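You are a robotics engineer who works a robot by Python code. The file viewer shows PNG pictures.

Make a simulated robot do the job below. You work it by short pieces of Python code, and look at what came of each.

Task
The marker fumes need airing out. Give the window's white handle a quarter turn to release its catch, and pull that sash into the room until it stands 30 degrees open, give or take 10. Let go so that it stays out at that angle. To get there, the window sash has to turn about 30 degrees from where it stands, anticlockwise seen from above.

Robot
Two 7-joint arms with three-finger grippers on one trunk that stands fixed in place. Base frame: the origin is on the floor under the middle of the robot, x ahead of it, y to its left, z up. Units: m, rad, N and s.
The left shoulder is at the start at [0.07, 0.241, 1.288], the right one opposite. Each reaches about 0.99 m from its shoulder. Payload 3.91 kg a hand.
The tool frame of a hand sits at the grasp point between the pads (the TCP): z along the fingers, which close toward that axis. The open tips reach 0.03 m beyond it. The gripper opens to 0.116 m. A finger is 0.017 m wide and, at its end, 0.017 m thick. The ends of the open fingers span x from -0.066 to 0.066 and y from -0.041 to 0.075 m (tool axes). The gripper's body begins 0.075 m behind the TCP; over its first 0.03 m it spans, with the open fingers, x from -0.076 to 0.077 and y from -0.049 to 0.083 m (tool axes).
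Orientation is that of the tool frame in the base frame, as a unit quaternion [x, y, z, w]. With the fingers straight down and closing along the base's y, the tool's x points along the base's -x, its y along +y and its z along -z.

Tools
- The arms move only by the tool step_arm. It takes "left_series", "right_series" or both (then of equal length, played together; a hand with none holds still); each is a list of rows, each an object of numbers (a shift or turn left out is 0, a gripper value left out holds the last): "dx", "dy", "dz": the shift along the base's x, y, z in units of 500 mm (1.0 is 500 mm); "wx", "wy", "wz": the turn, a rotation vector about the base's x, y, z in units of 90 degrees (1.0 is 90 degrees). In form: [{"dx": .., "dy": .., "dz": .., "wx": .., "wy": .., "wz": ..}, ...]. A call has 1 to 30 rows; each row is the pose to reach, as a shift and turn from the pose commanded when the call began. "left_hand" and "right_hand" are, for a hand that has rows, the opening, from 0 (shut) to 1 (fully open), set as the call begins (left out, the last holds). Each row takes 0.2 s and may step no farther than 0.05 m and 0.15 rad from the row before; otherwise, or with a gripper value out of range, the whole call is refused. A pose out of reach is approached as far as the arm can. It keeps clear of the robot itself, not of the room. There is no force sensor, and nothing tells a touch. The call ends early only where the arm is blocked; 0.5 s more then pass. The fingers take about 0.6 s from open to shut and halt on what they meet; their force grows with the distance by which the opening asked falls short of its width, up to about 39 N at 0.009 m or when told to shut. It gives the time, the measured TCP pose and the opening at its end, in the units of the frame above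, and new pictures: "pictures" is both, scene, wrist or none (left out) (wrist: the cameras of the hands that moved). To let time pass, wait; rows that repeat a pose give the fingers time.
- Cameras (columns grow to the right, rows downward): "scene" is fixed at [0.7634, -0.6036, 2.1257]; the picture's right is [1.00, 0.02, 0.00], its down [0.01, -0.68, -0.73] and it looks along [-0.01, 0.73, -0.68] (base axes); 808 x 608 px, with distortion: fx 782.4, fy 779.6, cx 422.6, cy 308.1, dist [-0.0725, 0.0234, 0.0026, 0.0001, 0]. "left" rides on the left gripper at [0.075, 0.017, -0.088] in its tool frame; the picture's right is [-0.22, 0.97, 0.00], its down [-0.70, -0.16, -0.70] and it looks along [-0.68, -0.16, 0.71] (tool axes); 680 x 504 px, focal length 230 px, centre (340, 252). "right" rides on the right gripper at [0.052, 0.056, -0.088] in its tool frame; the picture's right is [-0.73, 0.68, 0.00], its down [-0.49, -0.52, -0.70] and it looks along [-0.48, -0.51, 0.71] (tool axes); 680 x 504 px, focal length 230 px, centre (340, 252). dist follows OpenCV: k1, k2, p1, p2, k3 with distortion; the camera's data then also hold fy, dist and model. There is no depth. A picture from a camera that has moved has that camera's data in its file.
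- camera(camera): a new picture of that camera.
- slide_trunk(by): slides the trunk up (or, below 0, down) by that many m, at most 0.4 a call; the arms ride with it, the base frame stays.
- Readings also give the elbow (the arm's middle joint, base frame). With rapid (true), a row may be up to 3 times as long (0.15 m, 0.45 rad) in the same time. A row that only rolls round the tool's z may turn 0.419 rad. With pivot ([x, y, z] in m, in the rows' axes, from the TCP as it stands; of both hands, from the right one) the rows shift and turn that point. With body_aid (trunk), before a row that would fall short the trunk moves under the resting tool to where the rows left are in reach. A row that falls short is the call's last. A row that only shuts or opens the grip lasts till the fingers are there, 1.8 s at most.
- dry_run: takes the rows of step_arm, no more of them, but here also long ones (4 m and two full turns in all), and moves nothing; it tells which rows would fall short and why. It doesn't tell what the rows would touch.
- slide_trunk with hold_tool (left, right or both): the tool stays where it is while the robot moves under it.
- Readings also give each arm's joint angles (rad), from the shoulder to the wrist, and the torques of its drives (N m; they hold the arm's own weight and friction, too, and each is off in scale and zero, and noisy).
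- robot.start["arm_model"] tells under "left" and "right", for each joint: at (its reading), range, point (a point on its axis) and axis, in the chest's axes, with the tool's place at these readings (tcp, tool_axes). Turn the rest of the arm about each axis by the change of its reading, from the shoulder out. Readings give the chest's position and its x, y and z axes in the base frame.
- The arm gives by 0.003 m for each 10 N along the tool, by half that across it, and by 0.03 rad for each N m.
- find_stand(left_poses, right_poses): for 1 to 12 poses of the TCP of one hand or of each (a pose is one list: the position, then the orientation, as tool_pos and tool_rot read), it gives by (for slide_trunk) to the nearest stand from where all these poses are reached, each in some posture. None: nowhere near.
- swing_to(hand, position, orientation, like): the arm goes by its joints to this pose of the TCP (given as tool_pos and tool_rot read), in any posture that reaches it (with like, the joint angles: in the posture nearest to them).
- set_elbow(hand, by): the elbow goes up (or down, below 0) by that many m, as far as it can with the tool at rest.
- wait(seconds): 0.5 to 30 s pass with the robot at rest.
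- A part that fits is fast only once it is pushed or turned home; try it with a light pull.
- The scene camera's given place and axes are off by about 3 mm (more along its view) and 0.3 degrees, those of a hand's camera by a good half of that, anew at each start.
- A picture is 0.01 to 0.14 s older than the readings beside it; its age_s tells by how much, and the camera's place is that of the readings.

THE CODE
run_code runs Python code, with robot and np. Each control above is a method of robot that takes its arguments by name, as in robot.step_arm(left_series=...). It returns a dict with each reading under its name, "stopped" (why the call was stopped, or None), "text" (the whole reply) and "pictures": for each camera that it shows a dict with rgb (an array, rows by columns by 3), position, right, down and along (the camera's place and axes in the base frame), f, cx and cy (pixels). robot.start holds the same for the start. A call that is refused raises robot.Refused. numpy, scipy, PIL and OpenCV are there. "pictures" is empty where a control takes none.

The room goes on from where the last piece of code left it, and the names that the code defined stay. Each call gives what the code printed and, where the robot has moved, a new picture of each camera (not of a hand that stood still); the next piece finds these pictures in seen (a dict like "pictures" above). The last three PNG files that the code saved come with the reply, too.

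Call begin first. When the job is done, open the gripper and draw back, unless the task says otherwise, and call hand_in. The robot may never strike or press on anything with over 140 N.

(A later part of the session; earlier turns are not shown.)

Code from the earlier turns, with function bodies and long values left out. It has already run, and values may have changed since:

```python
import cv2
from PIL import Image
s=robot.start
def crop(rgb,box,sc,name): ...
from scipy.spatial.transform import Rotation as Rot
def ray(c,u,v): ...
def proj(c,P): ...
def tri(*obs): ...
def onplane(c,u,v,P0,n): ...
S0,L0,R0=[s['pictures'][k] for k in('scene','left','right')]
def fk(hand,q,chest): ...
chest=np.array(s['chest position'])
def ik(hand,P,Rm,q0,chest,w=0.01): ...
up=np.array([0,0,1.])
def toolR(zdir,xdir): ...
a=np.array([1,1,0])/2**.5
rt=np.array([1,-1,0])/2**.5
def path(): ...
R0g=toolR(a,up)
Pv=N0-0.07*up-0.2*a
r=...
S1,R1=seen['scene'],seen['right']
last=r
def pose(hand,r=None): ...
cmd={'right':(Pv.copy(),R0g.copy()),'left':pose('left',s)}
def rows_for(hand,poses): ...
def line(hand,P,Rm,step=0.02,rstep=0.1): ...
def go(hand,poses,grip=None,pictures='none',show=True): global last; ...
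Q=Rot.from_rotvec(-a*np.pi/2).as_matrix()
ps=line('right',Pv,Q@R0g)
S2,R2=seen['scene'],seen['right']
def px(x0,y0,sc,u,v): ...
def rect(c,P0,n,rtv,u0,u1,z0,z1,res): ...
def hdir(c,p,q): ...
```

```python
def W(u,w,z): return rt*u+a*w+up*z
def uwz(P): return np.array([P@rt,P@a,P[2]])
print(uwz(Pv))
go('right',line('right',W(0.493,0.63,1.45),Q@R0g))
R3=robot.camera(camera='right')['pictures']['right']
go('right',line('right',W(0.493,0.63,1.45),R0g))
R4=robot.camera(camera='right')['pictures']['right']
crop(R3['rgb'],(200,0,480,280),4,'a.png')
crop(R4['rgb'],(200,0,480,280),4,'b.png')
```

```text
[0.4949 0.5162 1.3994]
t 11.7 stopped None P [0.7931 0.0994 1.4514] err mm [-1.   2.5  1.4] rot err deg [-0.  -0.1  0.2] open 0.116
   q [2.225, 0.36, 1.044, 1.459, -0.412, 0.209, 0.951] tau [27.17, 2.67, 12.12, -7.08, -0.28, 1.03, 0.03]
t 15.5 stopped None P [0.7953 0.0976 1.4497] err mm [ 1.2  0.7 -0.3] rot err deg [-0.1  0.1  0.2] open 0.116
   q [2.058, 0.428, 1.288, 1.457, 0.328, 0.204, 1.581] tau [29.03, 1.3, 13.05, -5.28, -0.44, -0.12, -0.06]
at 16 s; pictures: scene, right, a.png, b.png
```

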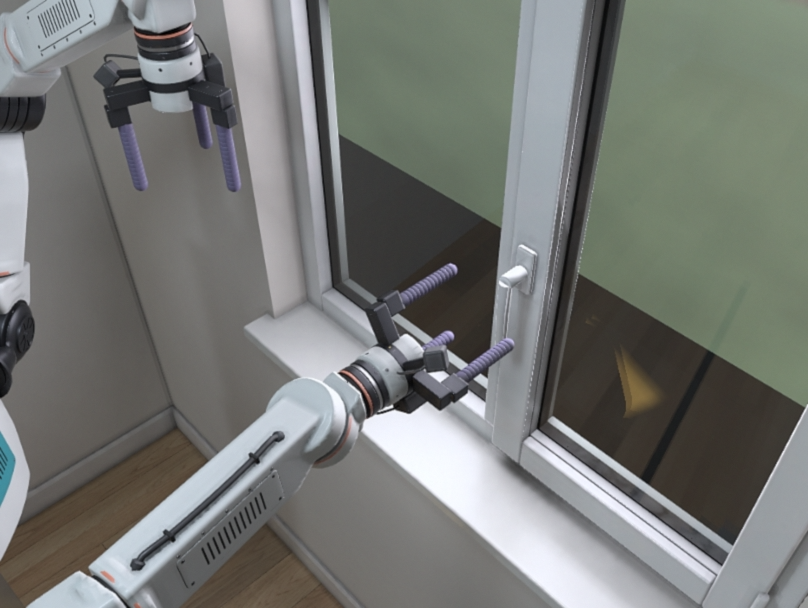

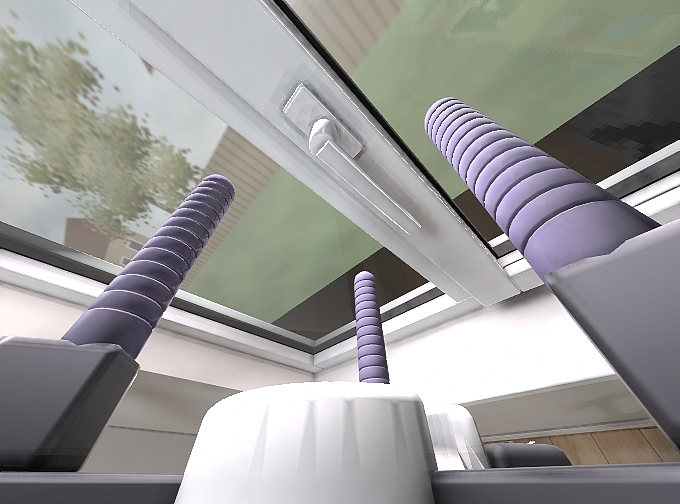

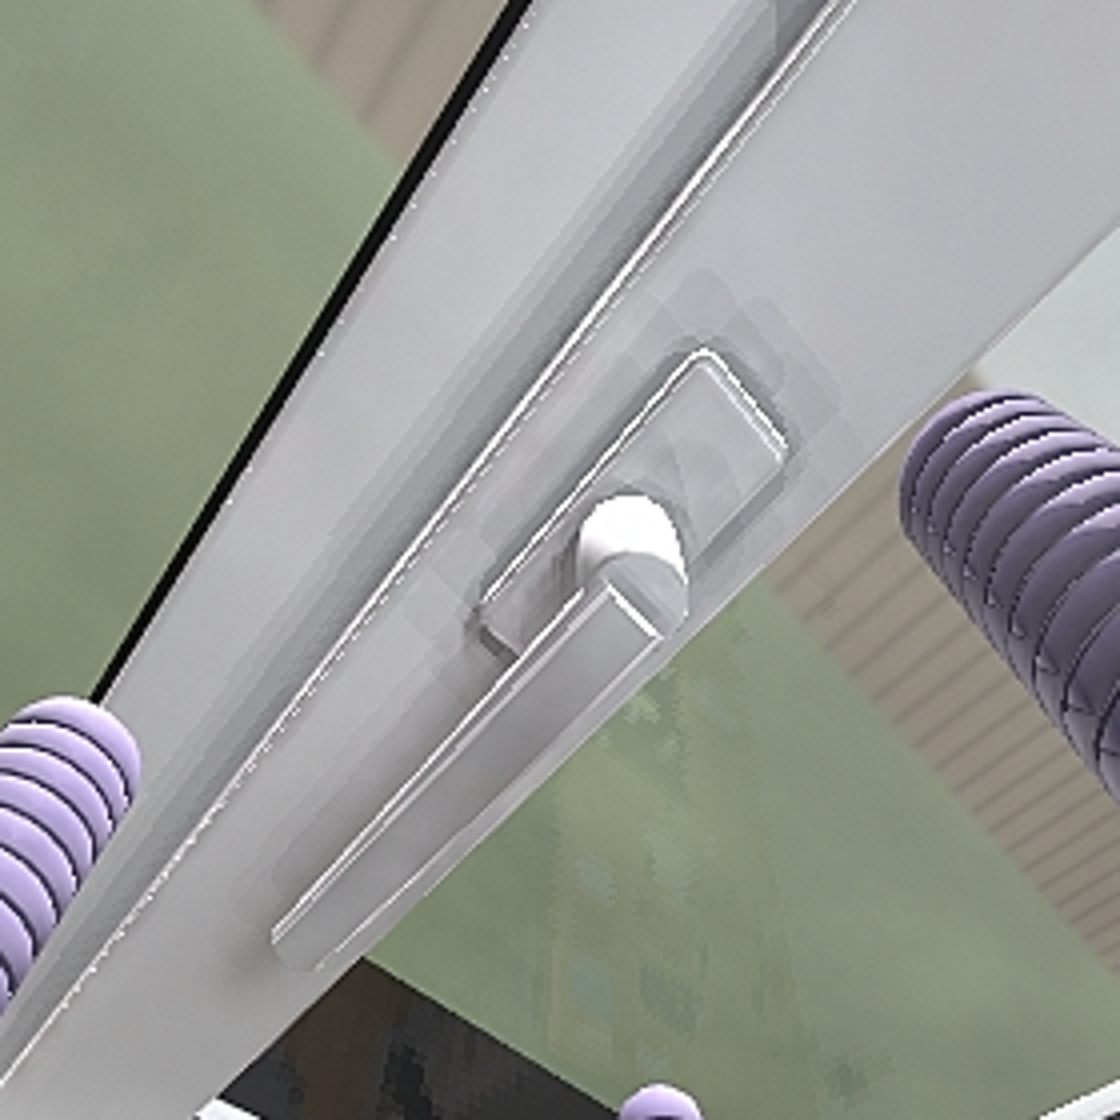

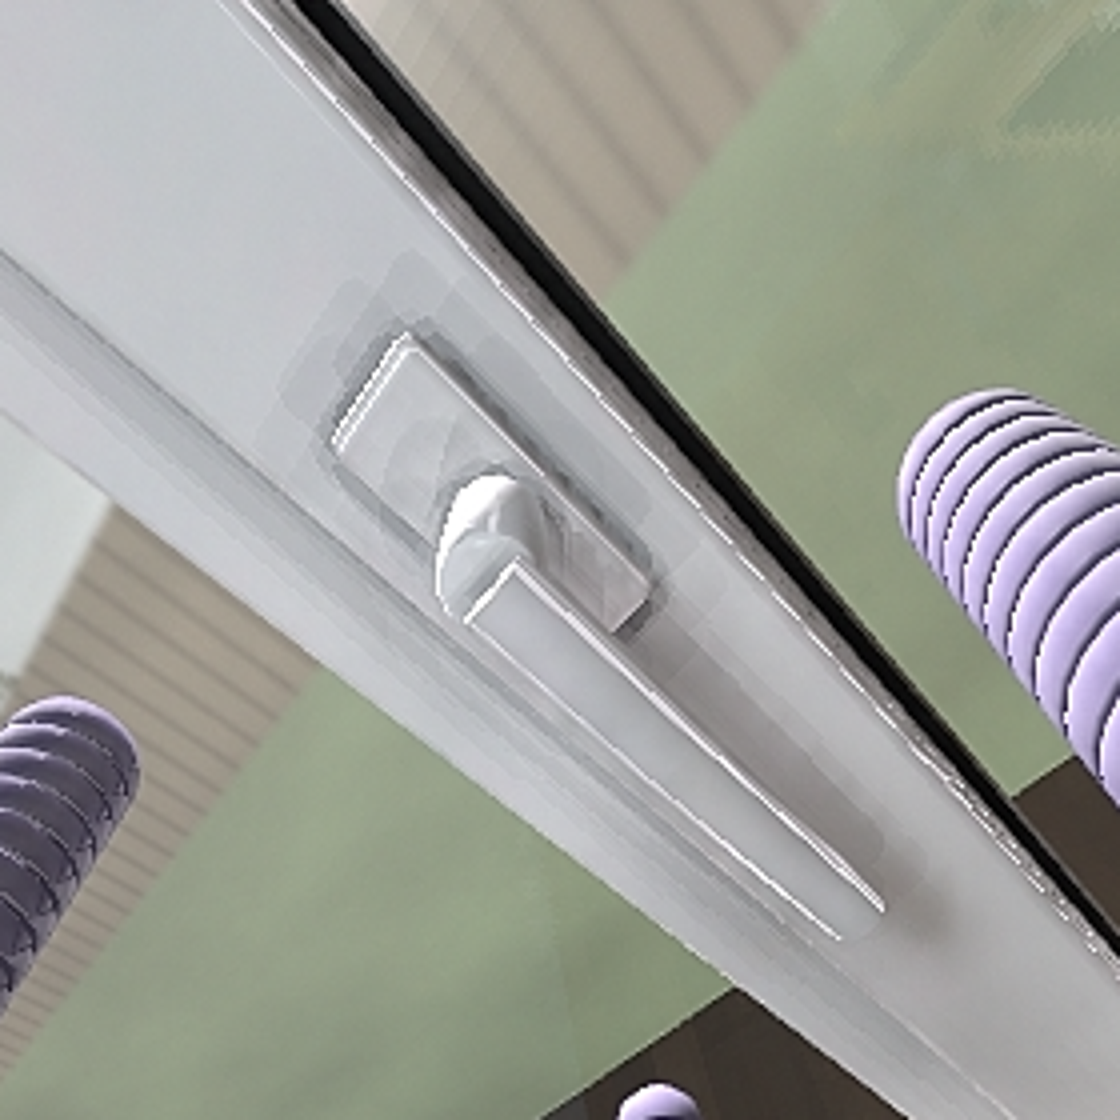

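```python
def T(name,*obs):
    P,e=tri(*obs); print(name,uwz(P),(np.array(e)*1000).round(1)); return uwz(P)
f=lambda *k: px(*k)
T('lever top',(R1,*f(240,10,6,293,366)),(R2,*f(280,10,6,645,322)),(R3,*f(200,0,4,633,612)),(R4,*f(200,0,4,492,594)))
T('lever top near',(R3,*f(200,0,4,633,612)),(R4,*f(200,0,4,492,594)))
T('lever tip',(R1,*f(240,10,6,780,862)),(R2,*f(280,10,6,187,865)),(R3,*f(200,0,4,297,960)),(R4,*f(200,0,4,863,927)))
T('rose TL',(R1,*f(240,10,6,130,238)),(R2,*f(280,10,6,717,45)),(R3,*f(200,0,4,704,368)),(R4,*f(200,0,4,337,452)))
T('rose TR',(R1,*f(240,10,6,208,110)),(R2,*f(280,10,6,805,172)),(R3,*f(200,0,4,783,460)),(R4,*f(200,0,4,410,348)))
T('stile bottom right',(R1,476,235),(R2,243,256),(R4,520,293))
ims=[rect(c,a*0.718,a,rt,0.44,0.55,1.32,1.53,0.00033) for c in (R1,R2,R3,R4)]
im=np.hstack(ims).copy()
w_=ims[0].shape[1]
for k in range(4):
    x=int(k*w_+(0.493-0.44)/0.00033); cv2.line(im,(x,0),(x,im.shape[0]),(255,0,0),1)
y=int((1.53-1.468)/0.00033); cv2.line(im,(0,y),(im.shape[1],y),(255,0,0),1)
Image.fromarray(im).save('a.png')
ims=[rect(c,a*0.752,a,rt,0.44,0.55,1.32,1.53,0.00033) for c in (R1,R2,R3,R4)]
im=np.hstack(ims).copy()
for k in range(4):
    x=int(k*w_+(0.493-0.44)/0.00033); cv2.line(im,(x,0),(x,im.shape[0]),(255,0,0),1)
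cv2.line(im,(0,y),(im.shape[1],y),(255,0,0),1)
Image.fromarray(im).save('b.png')
```

```text
lever top [0.4928 0.7182 1.468 ] [1.1 0.6 1.6 0.2]
lever top near [0.4923 0.7201 1.4669] [0.6 0.6]
lever tip [0.4928 0.7203 1.3479] [0.6 0.6 1.1 0.6]
rose TL [0.4809 0.7559 1.501 ] [1.7 0.5 1.6 0.3]
rose TR [0.5047 0.757  1.501 ] [0.3 0.6 0.9 0.3]
stile bottom right [0.5217 0.7598 1.0761] [2.6 2.  1.8]
at 16 s; pictures: a.png, b.png
```

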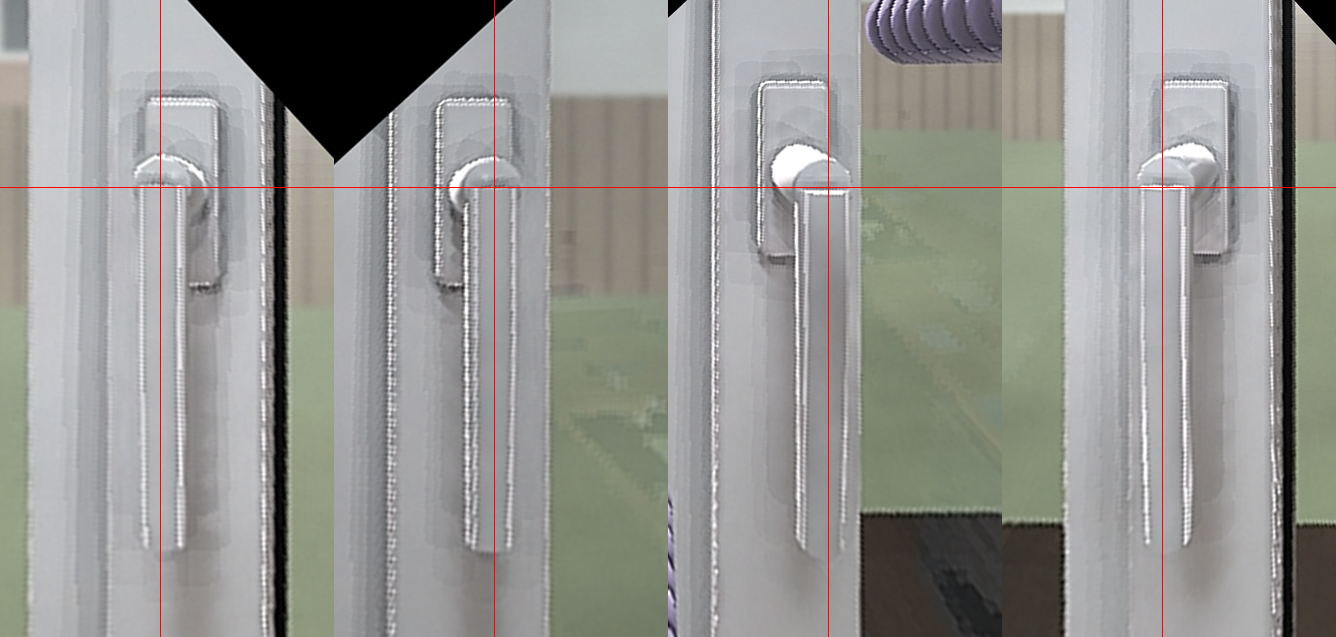

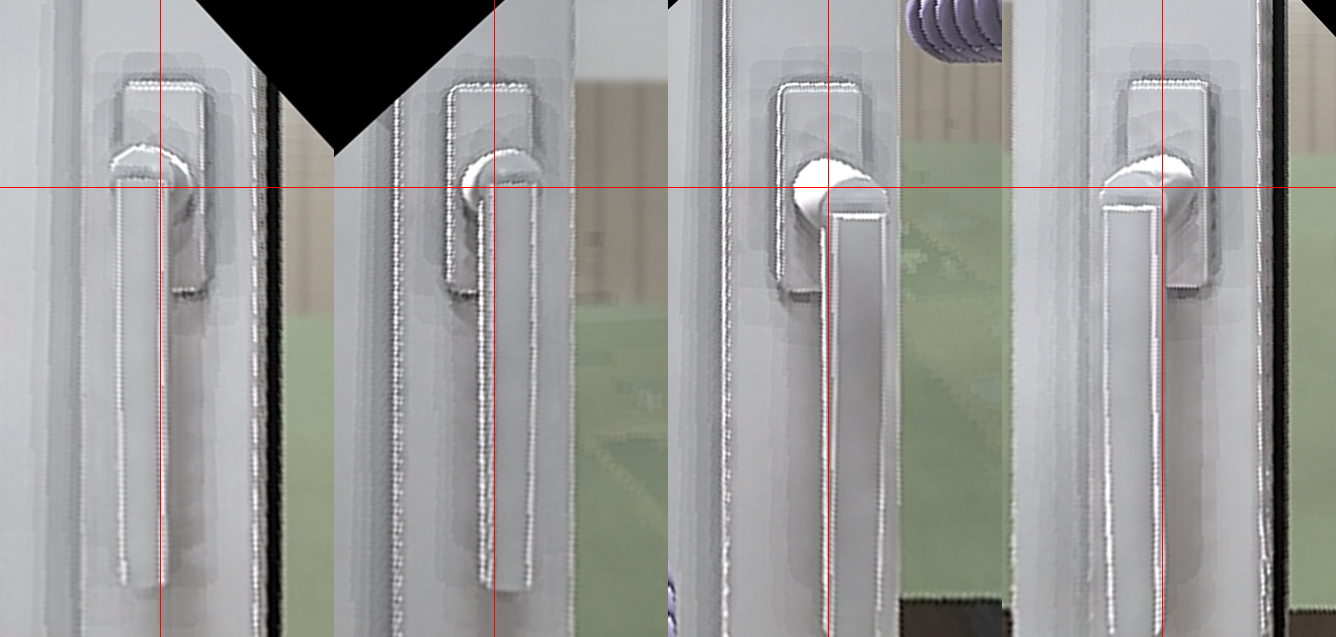

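```python
print('hinge by R2',uwz(onplane(R2,*px(340,230,6,403,460),a*0.76,a)),'by scene',uwz(onplane(S2,*px(648,488,6,697,652),a*0.755,a)))
AX=W(0.4928,0.72,1.4675); G0=W(0.487,0.716,1.3975)
go('right',line('right',W(0.487,0.66,1.3975),R0g),grip=0.6)
go('right',line('right',G0,R0g,step=0.008))
print(uwz(pose('right')[0]))
Lp=robot.camera(camera='left')['pictures']['left']
crop(Lp['rgb'],(280,230,420,370),7,'a.png')
Sp=robot.camera(camera='scene')['pictures']['scene']
crop(Sp['rgb'],(400,220,580,400),5,'b.png')
```

```text
hinge by R2 [0.9249 0.76   1.1898] by scene [0.933 0.755 1.18 ]
t 17.5 stopped None P [0.8105 0.1241 1.3979] err mm [-0.6  1.8  0.4] rot err deg [0.1 0.2 0.1] open 0.0693
   q [1.892, 0.379, 1.386, 1.407, 0.175, 0.246, 1.58] tau [29.26, 2.57, 13.79, -3.57, -0.46, 0.03, -0.1]
t 19.6 stopped None P [0.8516 0.1617 1.3979] err mm [ 1.  -0.2  0.4] rot err deg [0.2 0.2 0.2] open 0.0693
   q [1.874, 0.211, 1.363, 1.157, 0.232, 0.145, 1.595] tau [31.12, 2.64, 12.03, -3.8, -0.36, 0.1, -0.02]
[0.4878 0.7165 1.3979]
at 20 s; pictures: scene, right, a.png, b.png
```

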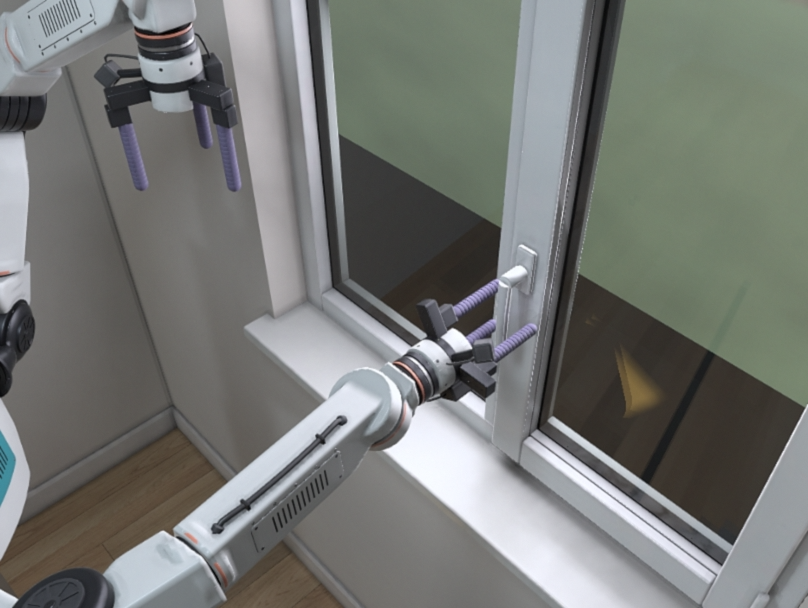

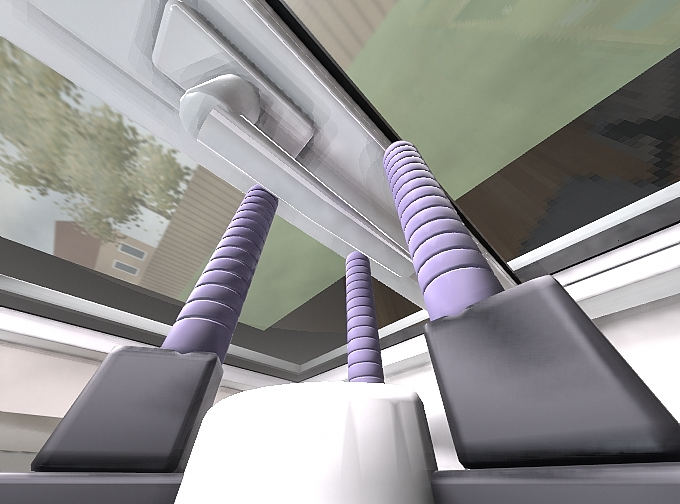

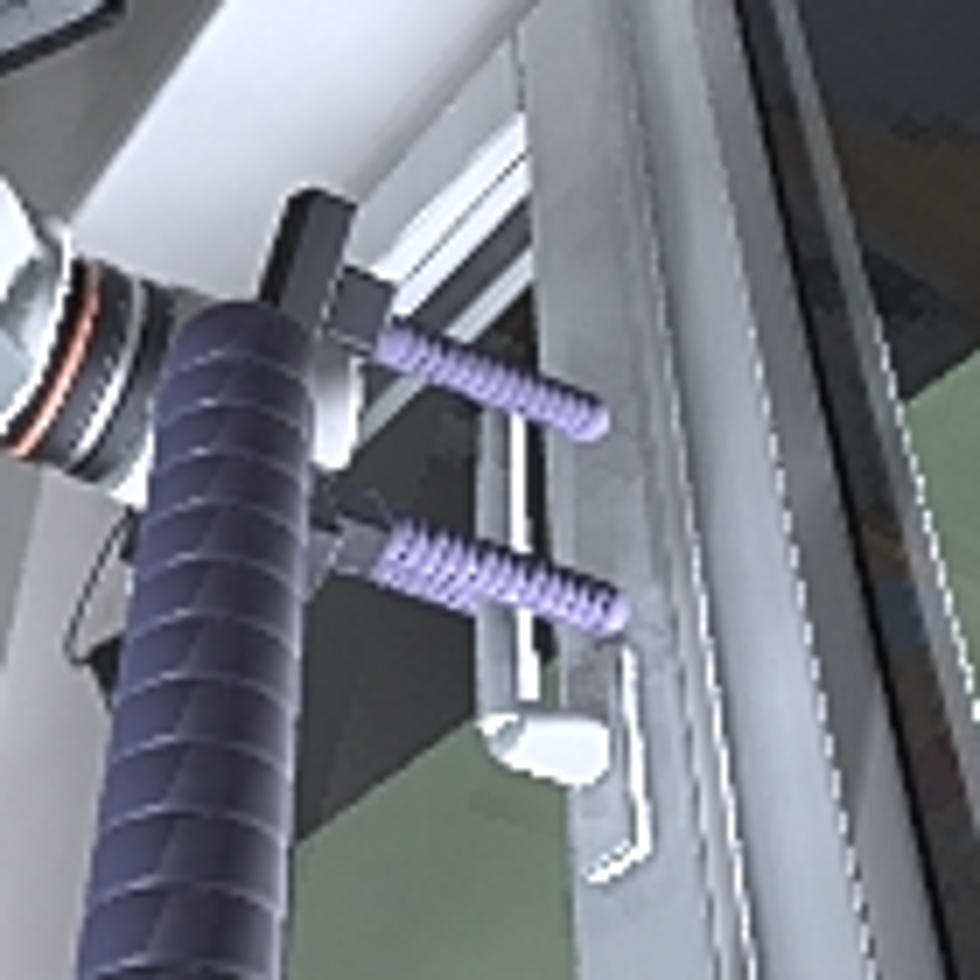

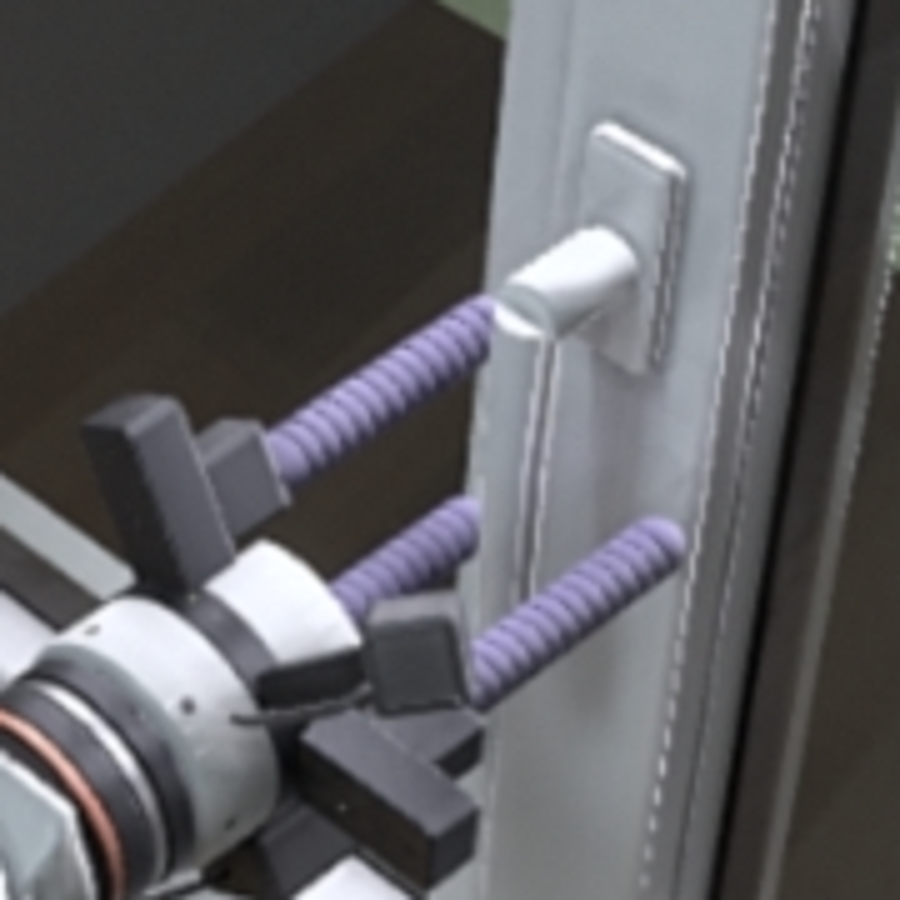

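```python
go('right',[(G0,R0g)]*3,grip=0.35)
go('right',[(G0,R0g)]*4,grip=0.0)
def hpose(th,ph=0.0,H=None):
    Qh=Rot.from_rotvec(-a*np.radians(th)).as_matrix(); P=AX+Qh@(G0-AX); Rm=Qh@R0g
    if ph:
        Qs=Rot.from_rotvec(up*np.radians(ph)).as_matrix(); P=H+Qs@(P-H); Rm=Qs@Rm
    return P,Rm
HG=W(0.929,0.758,0)
ps=[hpose(t) for t in np.arange(6,91,6)]+[hpose(90,p,HG) for p in np.arange(2.5,33,2.5)]
print(robot.dry_run(right_series=rows_for('right',ps))['text'])
```

```text
t 20.7 stopped None P [0.8513 0.1616 1.3978] err mm [ 0.7 -0.3  0.3] rot err deg [0.1 0.3 0.3] open 0.0403
   q [1.876, 0.213, 1.361, 1.157, 0.234, 0.145, 1.597] tau [31.11, 2.2, 12.39, -4.69, -0.26, -0.01, -0.02]
t 22.1 stopped None P [0.8513 0.1609 1.3966] err mm [ 0.7 -1.  -0.9] rot err deg [ 0.1 -0.1  0.1] open 0.0273
   q [1.866, 0.216, 1.375, 1.159, 0.22, 0.147, 1.59] tau [30.87, 1.06, 13.09, -2.05, -0.36, -0.43, -0.13]
every row is in reach
at 22 s; pictures: scene, right
```

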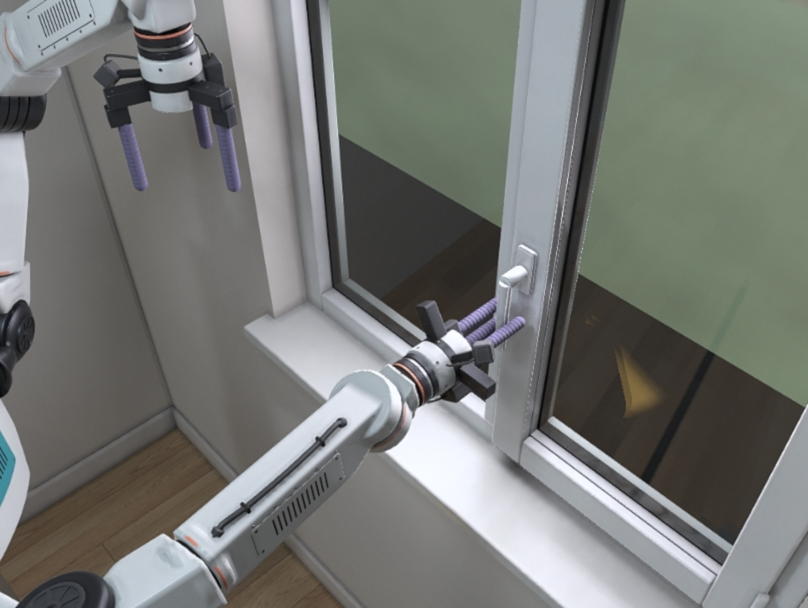

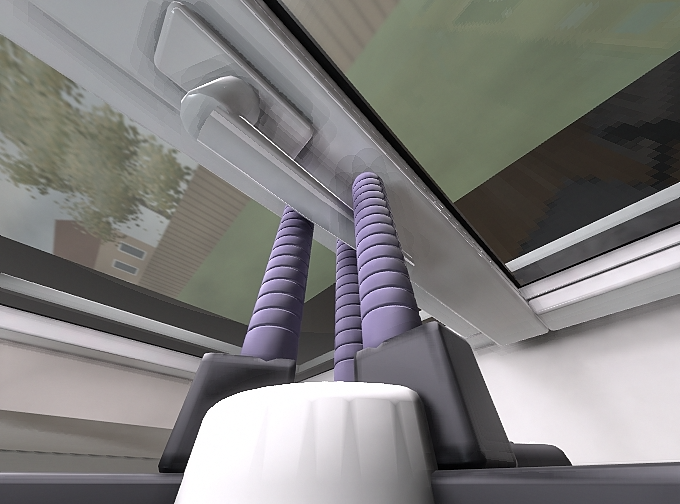

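```python
RG0=seen['right']
go('right',[hpose(t) for t in (2,4,6)])
Rp=robot.camera(camera='right')['pictures']['right']
ims=[rect(c,a*0.72,a,rt,0.44,0.56,1.33,1.53,0.00033) for c in (RG0,Rp)]
Image.fromarray(np.hstack(ims)).save('a.png')
```

```text
t 23.1 stopped None P [0.8511 0.1611 1.3967] err mm [-4.7  4.4 -0.6] rot err deg [2.7 2.9 0.1] open 0.0276
   q [1.874, 0.211, 1.358, 1.148, 0.22, 0.131, 1.58] tau [31.04, 7.66, 9.22, -7.36, -2.21, 0.2, -1.97]
at 23 s; pictures: scene, right, a.png
```

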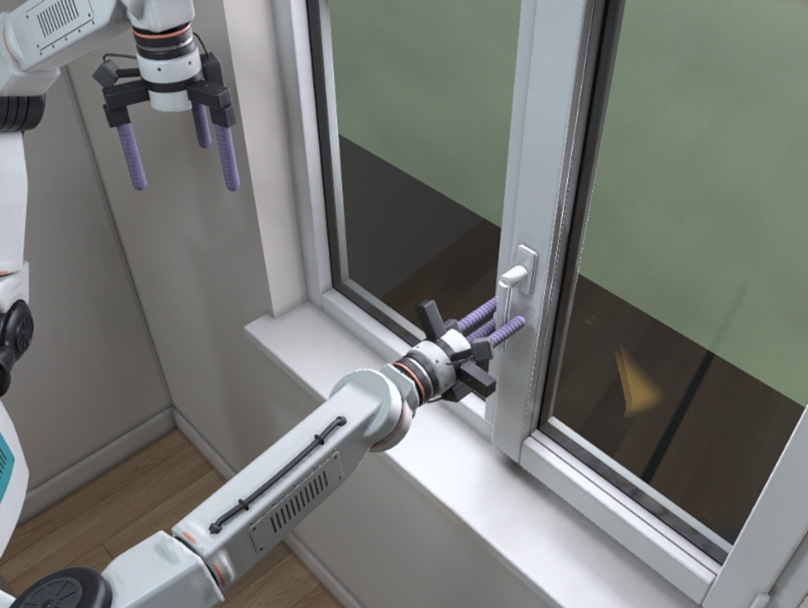

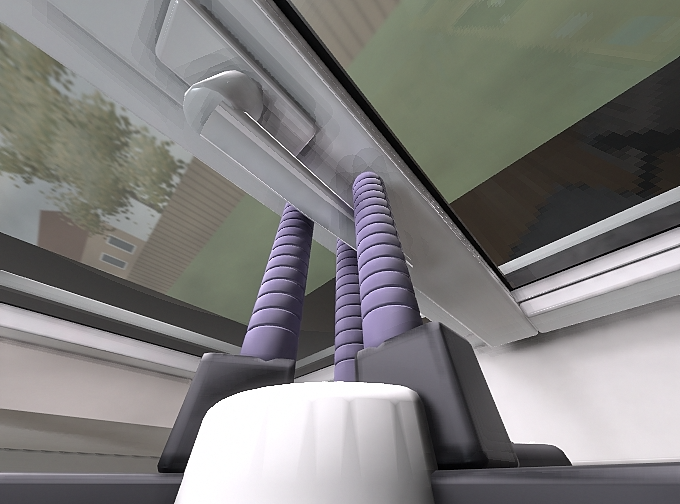

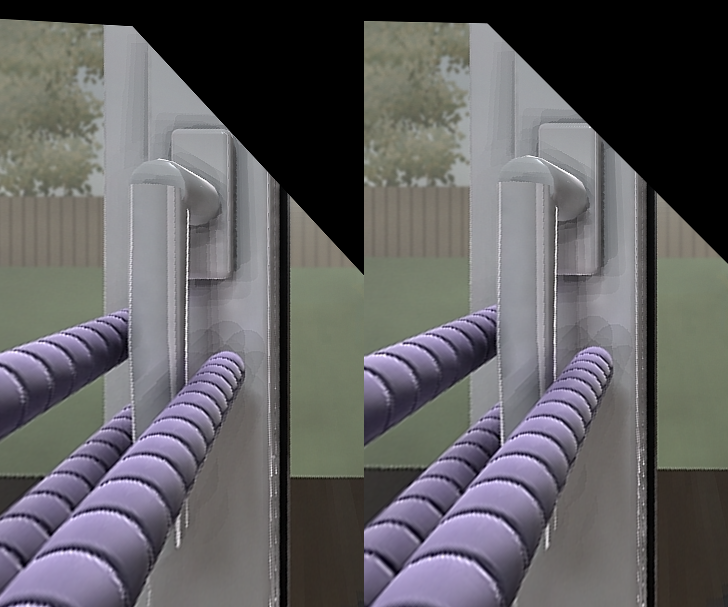

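```python
go('right',[hpose(t) for t in (4,2,0)])
go('right',[hpose(t) for t in (-2,-4,-6)])
Rp=robot.camera(camera='right')['pictures']['right']
ims=[rect(c,a*0.72,a,rt,0.44,0.56,1.33,1.53,0.00033) for c in (RG0,Rp)]
Image.fromarray(np.hstack(ims)).save('a.png')
```

```text
t 24.2 stopped None P [0.8514 0.161  1.3968] err mm [ 0.8 -0.9 -0.7] rot err deg [-0.1 -0.1 -0.1] open 0.0274
   q [1.874, 0.213, 1.365, 1.157, 0.234, 0.148, 1.585] tau [28.4, 0.26, 10.85, -2.69, 0.05, -0.26, 0.25]
t 25.1 stopped None P [0.852  0.1617 1.3991] err mm [ 6.5 -5.4  0.6] rot err deg [-2.8 -2.7 -0.5] open 0.0278
   q [1.874, 0.215, 1.372, 1.168, 0.251, 0.168, 1.595] tau [30.04, -4.37, 14.83, 0.67, 1.43, -0.9, 1.84]
at 25 s; pictures: scene, right, left, a.png
```

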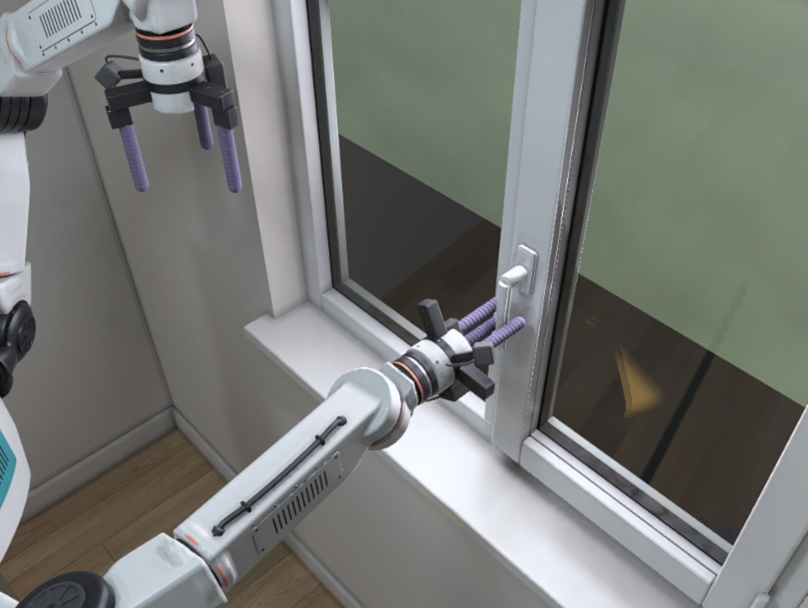

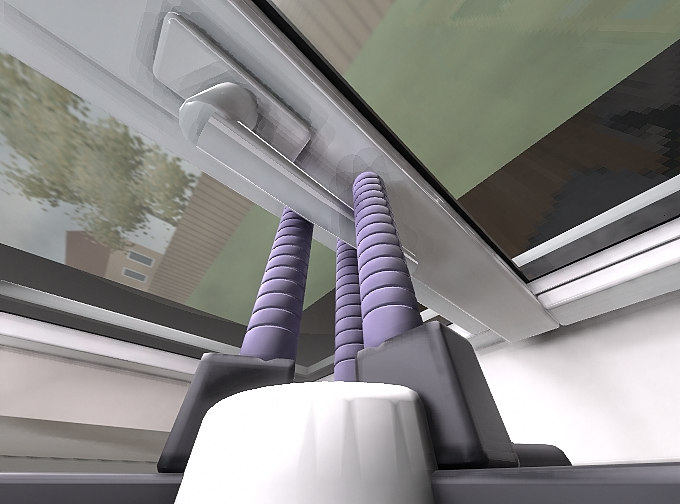

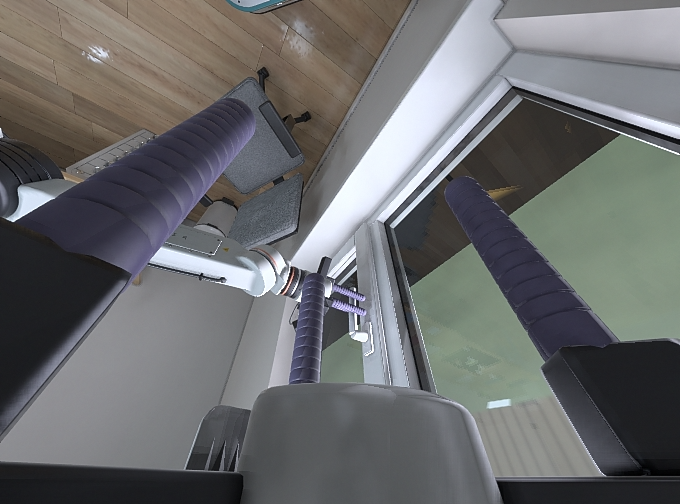

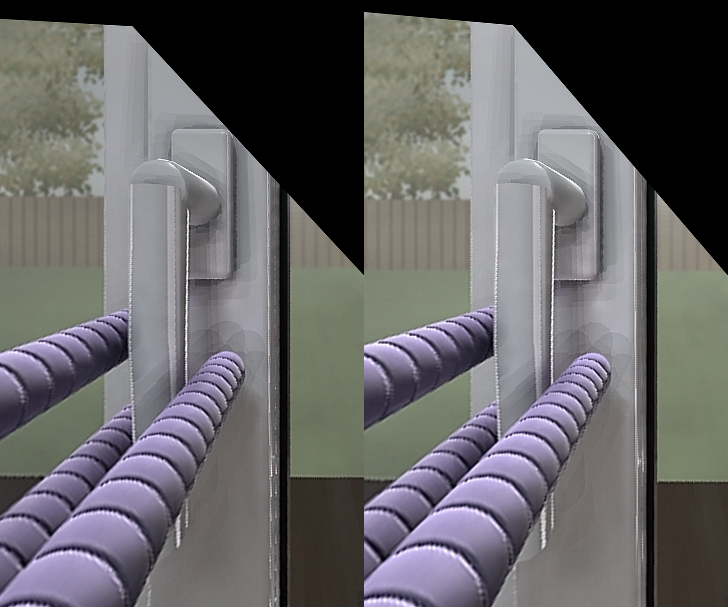

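```python
go('right',[hpose(t) for t in (-4,-2,0)])
def jac(q):
    p,R,pts=fk('right',q,chest)
    return np.array([np.r_[np.cross(ax,p-pt),ax] for pt,ax in pts]).T
def wrench(dtau,q):
    J=jac(q); Wt=np.diag(1/np.array([1,1,1,1,.15,.15,.1]))
    w=np.linalg.lstsq(Wt@J.T,Wt@dtau,rcond=None)[0]; return w
tp=np.array([31.04, 7.66, 9.22, -7.36, -2.21, 0.2, -1.97]); tm=np.array([30.04, -4.37, 14.83, 0.67, 1.43, -0.9, 1.84])
q=np.array(last['right_joint angles'])
w=wrench((tp-tm)/2,q); print('F',uwz(w[:3]),'M',uwz(w[3:]),'about axis',-(w[3:]+np.cross(G0-AX,w[:3]))@a, 'resid',jac(q).T@w-(tp-tm)/2)
```

```text
t 26.2 stopped None P [0.8523 0.1614 1.3986] err mm [ 1.7 -0.5  1.1] rot err deg [-0.   0.3 -0. ] open 0.0272
   q [1.878, 0.213, 1.36, 1.157, 0.244, 0.15, 1.583] tau [30.35, 0.17, 12.69, -2.7, -0.53, -0.49, -0.14]
F [ 7.1483 -2.0612 -0.1807] M [-0.4326 -1.9043 -0.1375] about axis 2.405739950595732 resid [-0.0137  0.0029  0.0232  0.      0.0017  0.0001 -0.001 ]
at 26 s; pictures: scene, right
```

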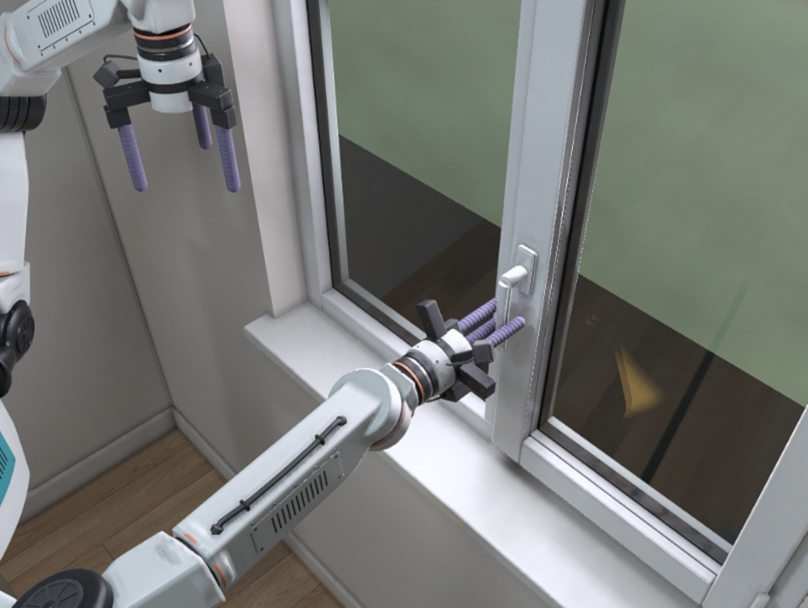

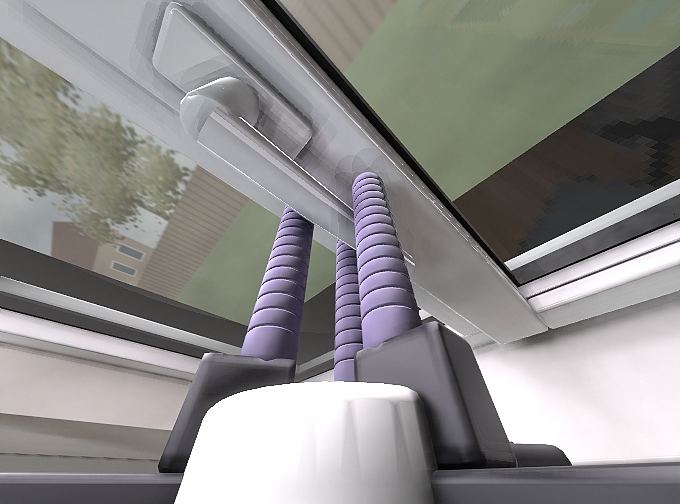

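```python
def gravity_dummy(): pass
tau0=(tp+tm)/2
def state():
    P,Rm=pose('right'); q=np.array(last['right_joint angles']); w=wrench(np.array(last['right_joint torques'])-tau0,q)
    d=uwz(P-AX); d0=uwz(G0-AX)
    th_pos=np.degrees(np.arctan2(d[0],-d[2])-np.arctan2(d0[0],-d0[2]))
    th_rot=-np.degrees(Rot.from_matrix(Rm@R0g.T).as_rotvec()@a)
    M=-(w[3:]+np.cross(P-AX,w[:3]))@a
    print('   th_pos %.1f th_rot %.1f'%(th_pos,th_rot),'F',uwz(w[:3]).round(1),'M',uwz(w[3:]).round(2),'Maxis %.2f'%M)
    return th_pos,th_rot,M
def hp2(tp_,tr_): return hpose(tp_)[0],hpose(tr_)[1]
go('right',[hp2(3,2),hp2(6,4)]); state()
for tp_,tr_ in ((9,5),(12,6),(15,7),(18,8)):
    go('right',[hp2(tp_,tr_)]); t1,t2,M=state()
    if t1>4 or M>5: break
```

```text
t 26.9 stopped None P [0.8507 0.1612 1.3982] err mm [-5.1  4.5  0.9] rot err deg [2.2 2.3 0. ] open 0.0272
   q [1.871, 0.213, 1.363, 1.15, 0.237, 0.136, 1.576] tau [31.48, 8.02, 9.6, -8.57, -1.57, 0.47, -1.48]
   th_pos 0.4 th_rot 0.8 F [9.8 3.1 3.6] M [-2.5  -1.42  0.4 ] Maxis 2.07
t 27.5 stopped None P [0.8508 0.1611 1.3983] err mm [-7.6  7.   0.8] rot err deg [2.5 2.5 0.6] open 0.0272
   q [1.868, 0.213, 1.365, 1.141, 0.236, 0.117, 1.574] tau [30.91, 10.26, 8.65, -10.66, -2.1, 1.2, -1.98]
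   th_pos 0.5 th_rot 1.4 F [12.6  4.7  2.4] M [-1.92 -1.92 -0.09] Maxis 2.78
t 28.2 stopped None P [0.8514 0.1605 1.399 ] err mm [-9.6  9.   1.2] rot err deg [2.2 2.5 0.7] open 0.0272
   q [1.873, 0.213, 1.354, 1.136, 0.234, 0.108, 1.569] tau [31.28, 13.93, 9.19, -13.62, -2.08, 2.33, -1.76]
   th_pos 1.2 th_rot 2.7 F [16.4  4.9  1.4] M [ 0.36 -1.68 -0.34] Maxis 2.80
t 28.6 stopped None P [0.8534 0.1579 1.397 ] err mm [-10.2   8.9  -1.4] rot err deg [1.8 2.2 1. ] open 0.0275
   q [1.873, 0.213, 1.353, 1.129, 0.225, 0.093, 1.56] tau [32.13, 15.28, 7.29, -14.64, -1.55, 2.58, -1.56]
   th_pos 3.9 th_rot 4.1 F [19.6  6.6  8.4] M [-5.72 -1.59 -0.07] Maxis 2.97
t 29.2 stopped None P [0.8542 0.1586 1.3984] err mm [-11.9  12.2  -0.7] rot err deg [1.7 2.1 1.3] open 0.0275
   q [1.873, 0.213, 1.349, 1.121, 0.218, 0.077, 1.552] tau [32.22, 18.15, 7.12, -16.12, -1.41, 3.15, -1.36]
   th_pos 4.0 th_rot 5.4 F [21.9  3.8  8.5] M [-5.57 -1.42 -0.15] Maxis 2.93
at 29 s; pictures: scene, right, left
```

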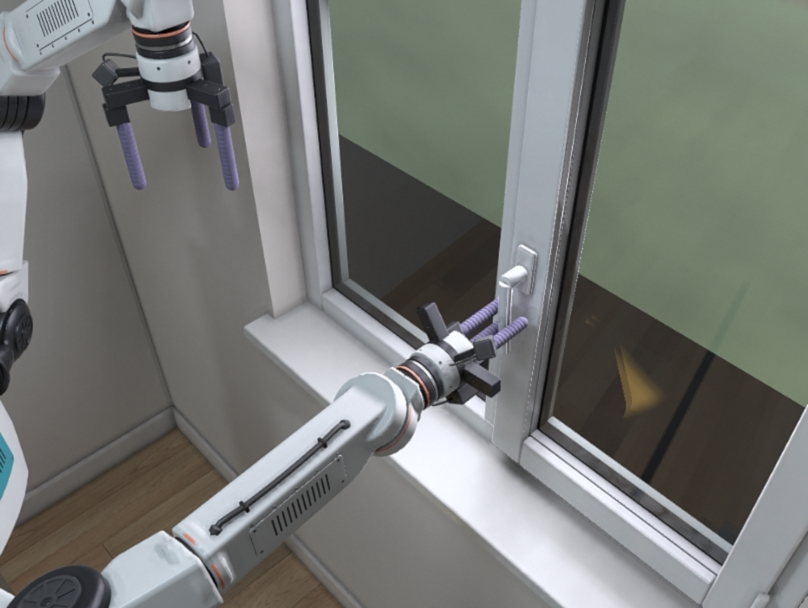

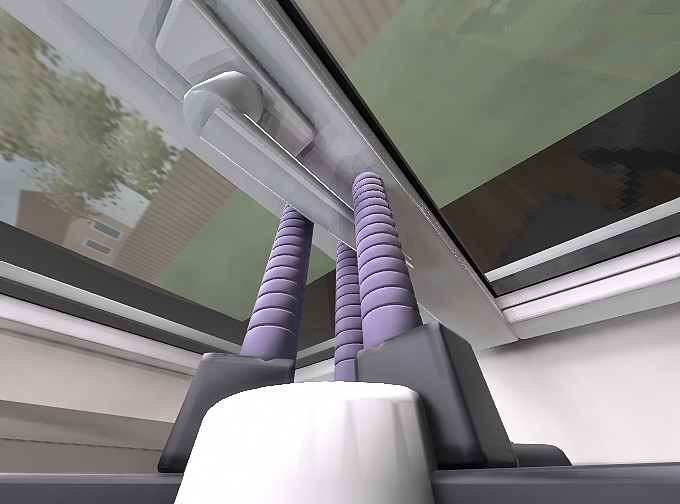

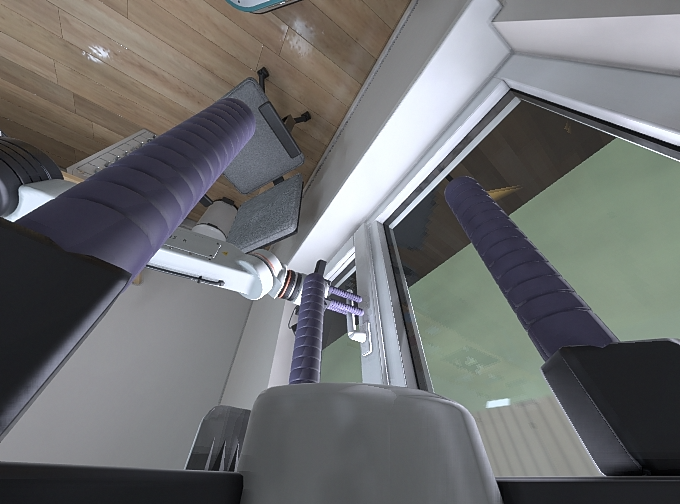

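```python
def hlead(th,lead,rl):
    P,_=hpose(th); t=rt*np.cos(np.radians(th))+up*np.sin(np.radians(th))
    return P+lead*t,hpose(th+rl)[1]
cur=5
for tgt in (14,26,38,50):
    go('right',[hlead(t,0.013,4) for t in np.linspace(cur,tgt,5)[1:]]); t1,t2,M=state(); cur=tgt
    print('   radial',np.linalg.norm(uwz(pose('right')[0]-AX)[[0,2]]).round(4),'w',(pose('right')[0]@a).round(4))
    if last['stopped'] or M>5 or abs(t2-tgt)>8: break
```

```text
t 30.5 stopped None P [0.8616 0.1501 1.3988] err mm [-10.1   9.2  -2.5] rot err deg [1.6 2.3 1. ] open 0.0275
   q [1.888, 0.209, 1.321, 1.098, 0.157, 0.047, 1.485] tau [33.58, 14.81, 11.93, -14.87, -2.09, 3.19, -1.74]
   th_pos 13.3 th_rot 15.3 F [16.   4.4  1.1] M [ 4.04 -1.56 -0.72] Maxis 2.67
   radial 0.0695 w 0.7154
t 31.7 stopped None P [0.8734 0.1395 1.4018] err mm [-7.6  7.9 -5.9] rot err deg [1.4 2.5 1.1] open 0.028
   q [1.897, 0.204, 1.3, 1.059, 0.073, 0.007, 1.395] tau [37.22, 13.91, 12.17, -15.8, -1.76, 3.05, -1.55]
   th_pos 26.4 th_rot 27.2 F [17.5 10.8 11.3] M [-1.46 -1.48 -0.66] Maxis 2.93
   radial 0.0707 w 0.7162
t 33.0 stopped None P [0.8819 0.1312 1.4086] err mm [-7.3  7.9 -8.2] rot err deg [1.  2.4 0.8] open 0.028
   q [1.908, 0.199, 1.286, 1.019, -0.01, -0.033, 1.3] tau [41.64, 12.95, 14.37, -16.63, -1.17, 3.9, -1.33]
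   th_pos 37.6 th_rot 39.6 F [16.2 13.5 16.2] M [-0.84 -1.15 -1.13] Maxis 2.72
   radial 0.0701 w 0.7164
t 34.2 stopped None P [0.8903 0.1232 1.4186] err mm [-5.6  6.6 -9.4] rot err deg [1.  2.6 0.5] open 0.028
   q [1.92, 0.19, 1.278, 0.981, -0.096, -0.066, 1.204] tau [45.84, 12.02, 15.66, -16.02, -1.04, 3.97, -1.2]
   th_pos 50.2 th_rot 51.5 F [12.6  9.7 20.9] M [-1.53 -1.04 -1.73] Maxis 2.69
   radial 0.0697 w 0.7167
at 34 s; pictures: scene, right
```

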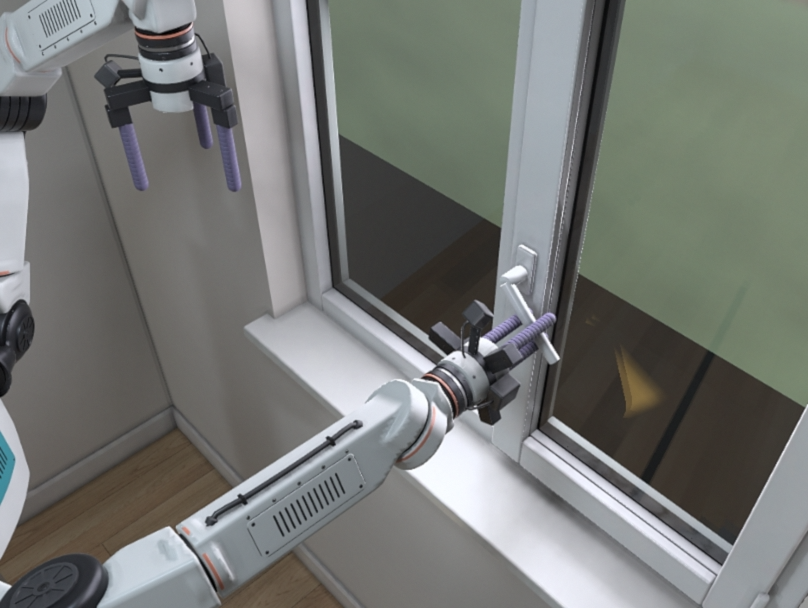

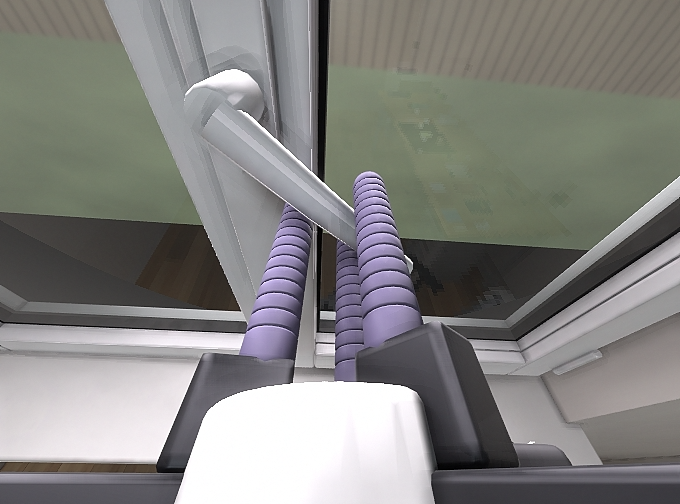

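```python
R5=seen['right']
for tgt in (62,74,84,89):
    go('right',[hlead(t,0.013,4) for t in np.linspace(cur,tgt,5)[1:]]); t1,t2,M=state(); cur=tgt
    print('   radial',np.linalg.norm(uwz(pose('right')[0]-AX)[[0,2]]).round(4),'w',(pose('right')[0]@a).round(4))
    if last['stopped'] or M>5 or abs(t2-tgt)>8 or t1>88: break
go('right',line('right',*hpose(t1),step=0.005)); state()
Rp=robot.camera(camera='right')['pictures']['right']
im=rect(Rp,a*0.72,a,rt,0.44,0.66,1.40,1.53,0.00025).copy()
y=int((1.53-1.4675)/0.00025); cv2.line(im,(0,y),(im.shape[1],y),(255,0,0),1)
Image.fromarray(im).save('a.png')
```

```text
t 35.4 stopped None P [0.8966 0.1158 1.4291] err mm [ -4.2   4.1 -11.9] rot err deg [0.9 2.6 0.2] open 0.028
   q [1.932, 0.183, 1.278, 0.942, -0.175, -0.106, 1.107] tau [45.97, 10.69, 18.83, -15.23, -1.13, 4.04, -1.38]
   th_pos 61.8 th_rot 63.5 F [14.7 12.3 18.2] M [ 2.94 -1.25  1.41] Maxis 2.89
   radial 0.0707 w 0.7159
t 36.8 stopped None P [0.902  0.1106 1.4422] err mm [ -1.7   1.8 -12.9] rot err deg [0.9 2.8 0.3] open 0.028
   q [1.939, 0.173, 1.29, 0.904, -0.255, -0.148, 0.997] tau [48.31, 7.41, 18.61, -12.61, -1.02, 3.56, -1.45]
   th_pos 74.0 th_rot 75.4 F [ 8.7  9.  20.4] M [ 1.73 -1.3   0.68] Maxis 2.88
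   radial 0.0714 w 0.716
t 38.1 stopped None P [0.9037 0.1072 1.4544] err mm [ -0.8  -0.9 -12.9] rot err deg [ 1.1  2.7 -0.1] open 0.028
   q [1.941, 0.168, 1.312, 0.881, -0.354, -0.168, 0.922] tau [48.76, 5.65, 20.39, -11.05, -0.77, 3.52, -1.56]
   th_pos 84.2 th_rot 85.4 F [ 9.8 10.7 20. ] M [ 3.46 -1.41  3.25] Maxis 2.94
   radial 0.0716 w 0.7148
t 39.3 stopped None P [0.905  0.107  1.4611] err mm [  0.7  -1.2 -12.4] rot err deg [ 1.   2.7 -0. ] open 0.0275
   q [1.944, 0.166, 1.323, 0.869, -0.384, -0.187, 0.869] tau [50.65, 4.18, 16.02, -10.57, -0.77, 3.81, -0.94]
   th_pos 89.6 th_rot 90.4 F [-0.4  5.9 23.2] M [-1.04 -0.82 -3.22] Maxis 2.48
   radial 0.0718 w 0.7156
t 40.2 stopped None P [0.9051 0.107  1.4616] err mm [ 0.9 -1.4  0.4] rot err deg [ 0.1  0.6 -0.1] open 0.0273
   q [1.93, 0.166, 1.34, 0.867, -0.377, -0.171, 0.857] tau [34.74, 0.98, 11.63, -4.92, 0.03, 0.77, -0.26]
   th_pos 90.0 th_rot 89.1 F [4.  8.5 4.1] M [ 1.44 -0.12  1.54] Maxis 0.44
at 40 s; pictures: scene, right, a.png
```

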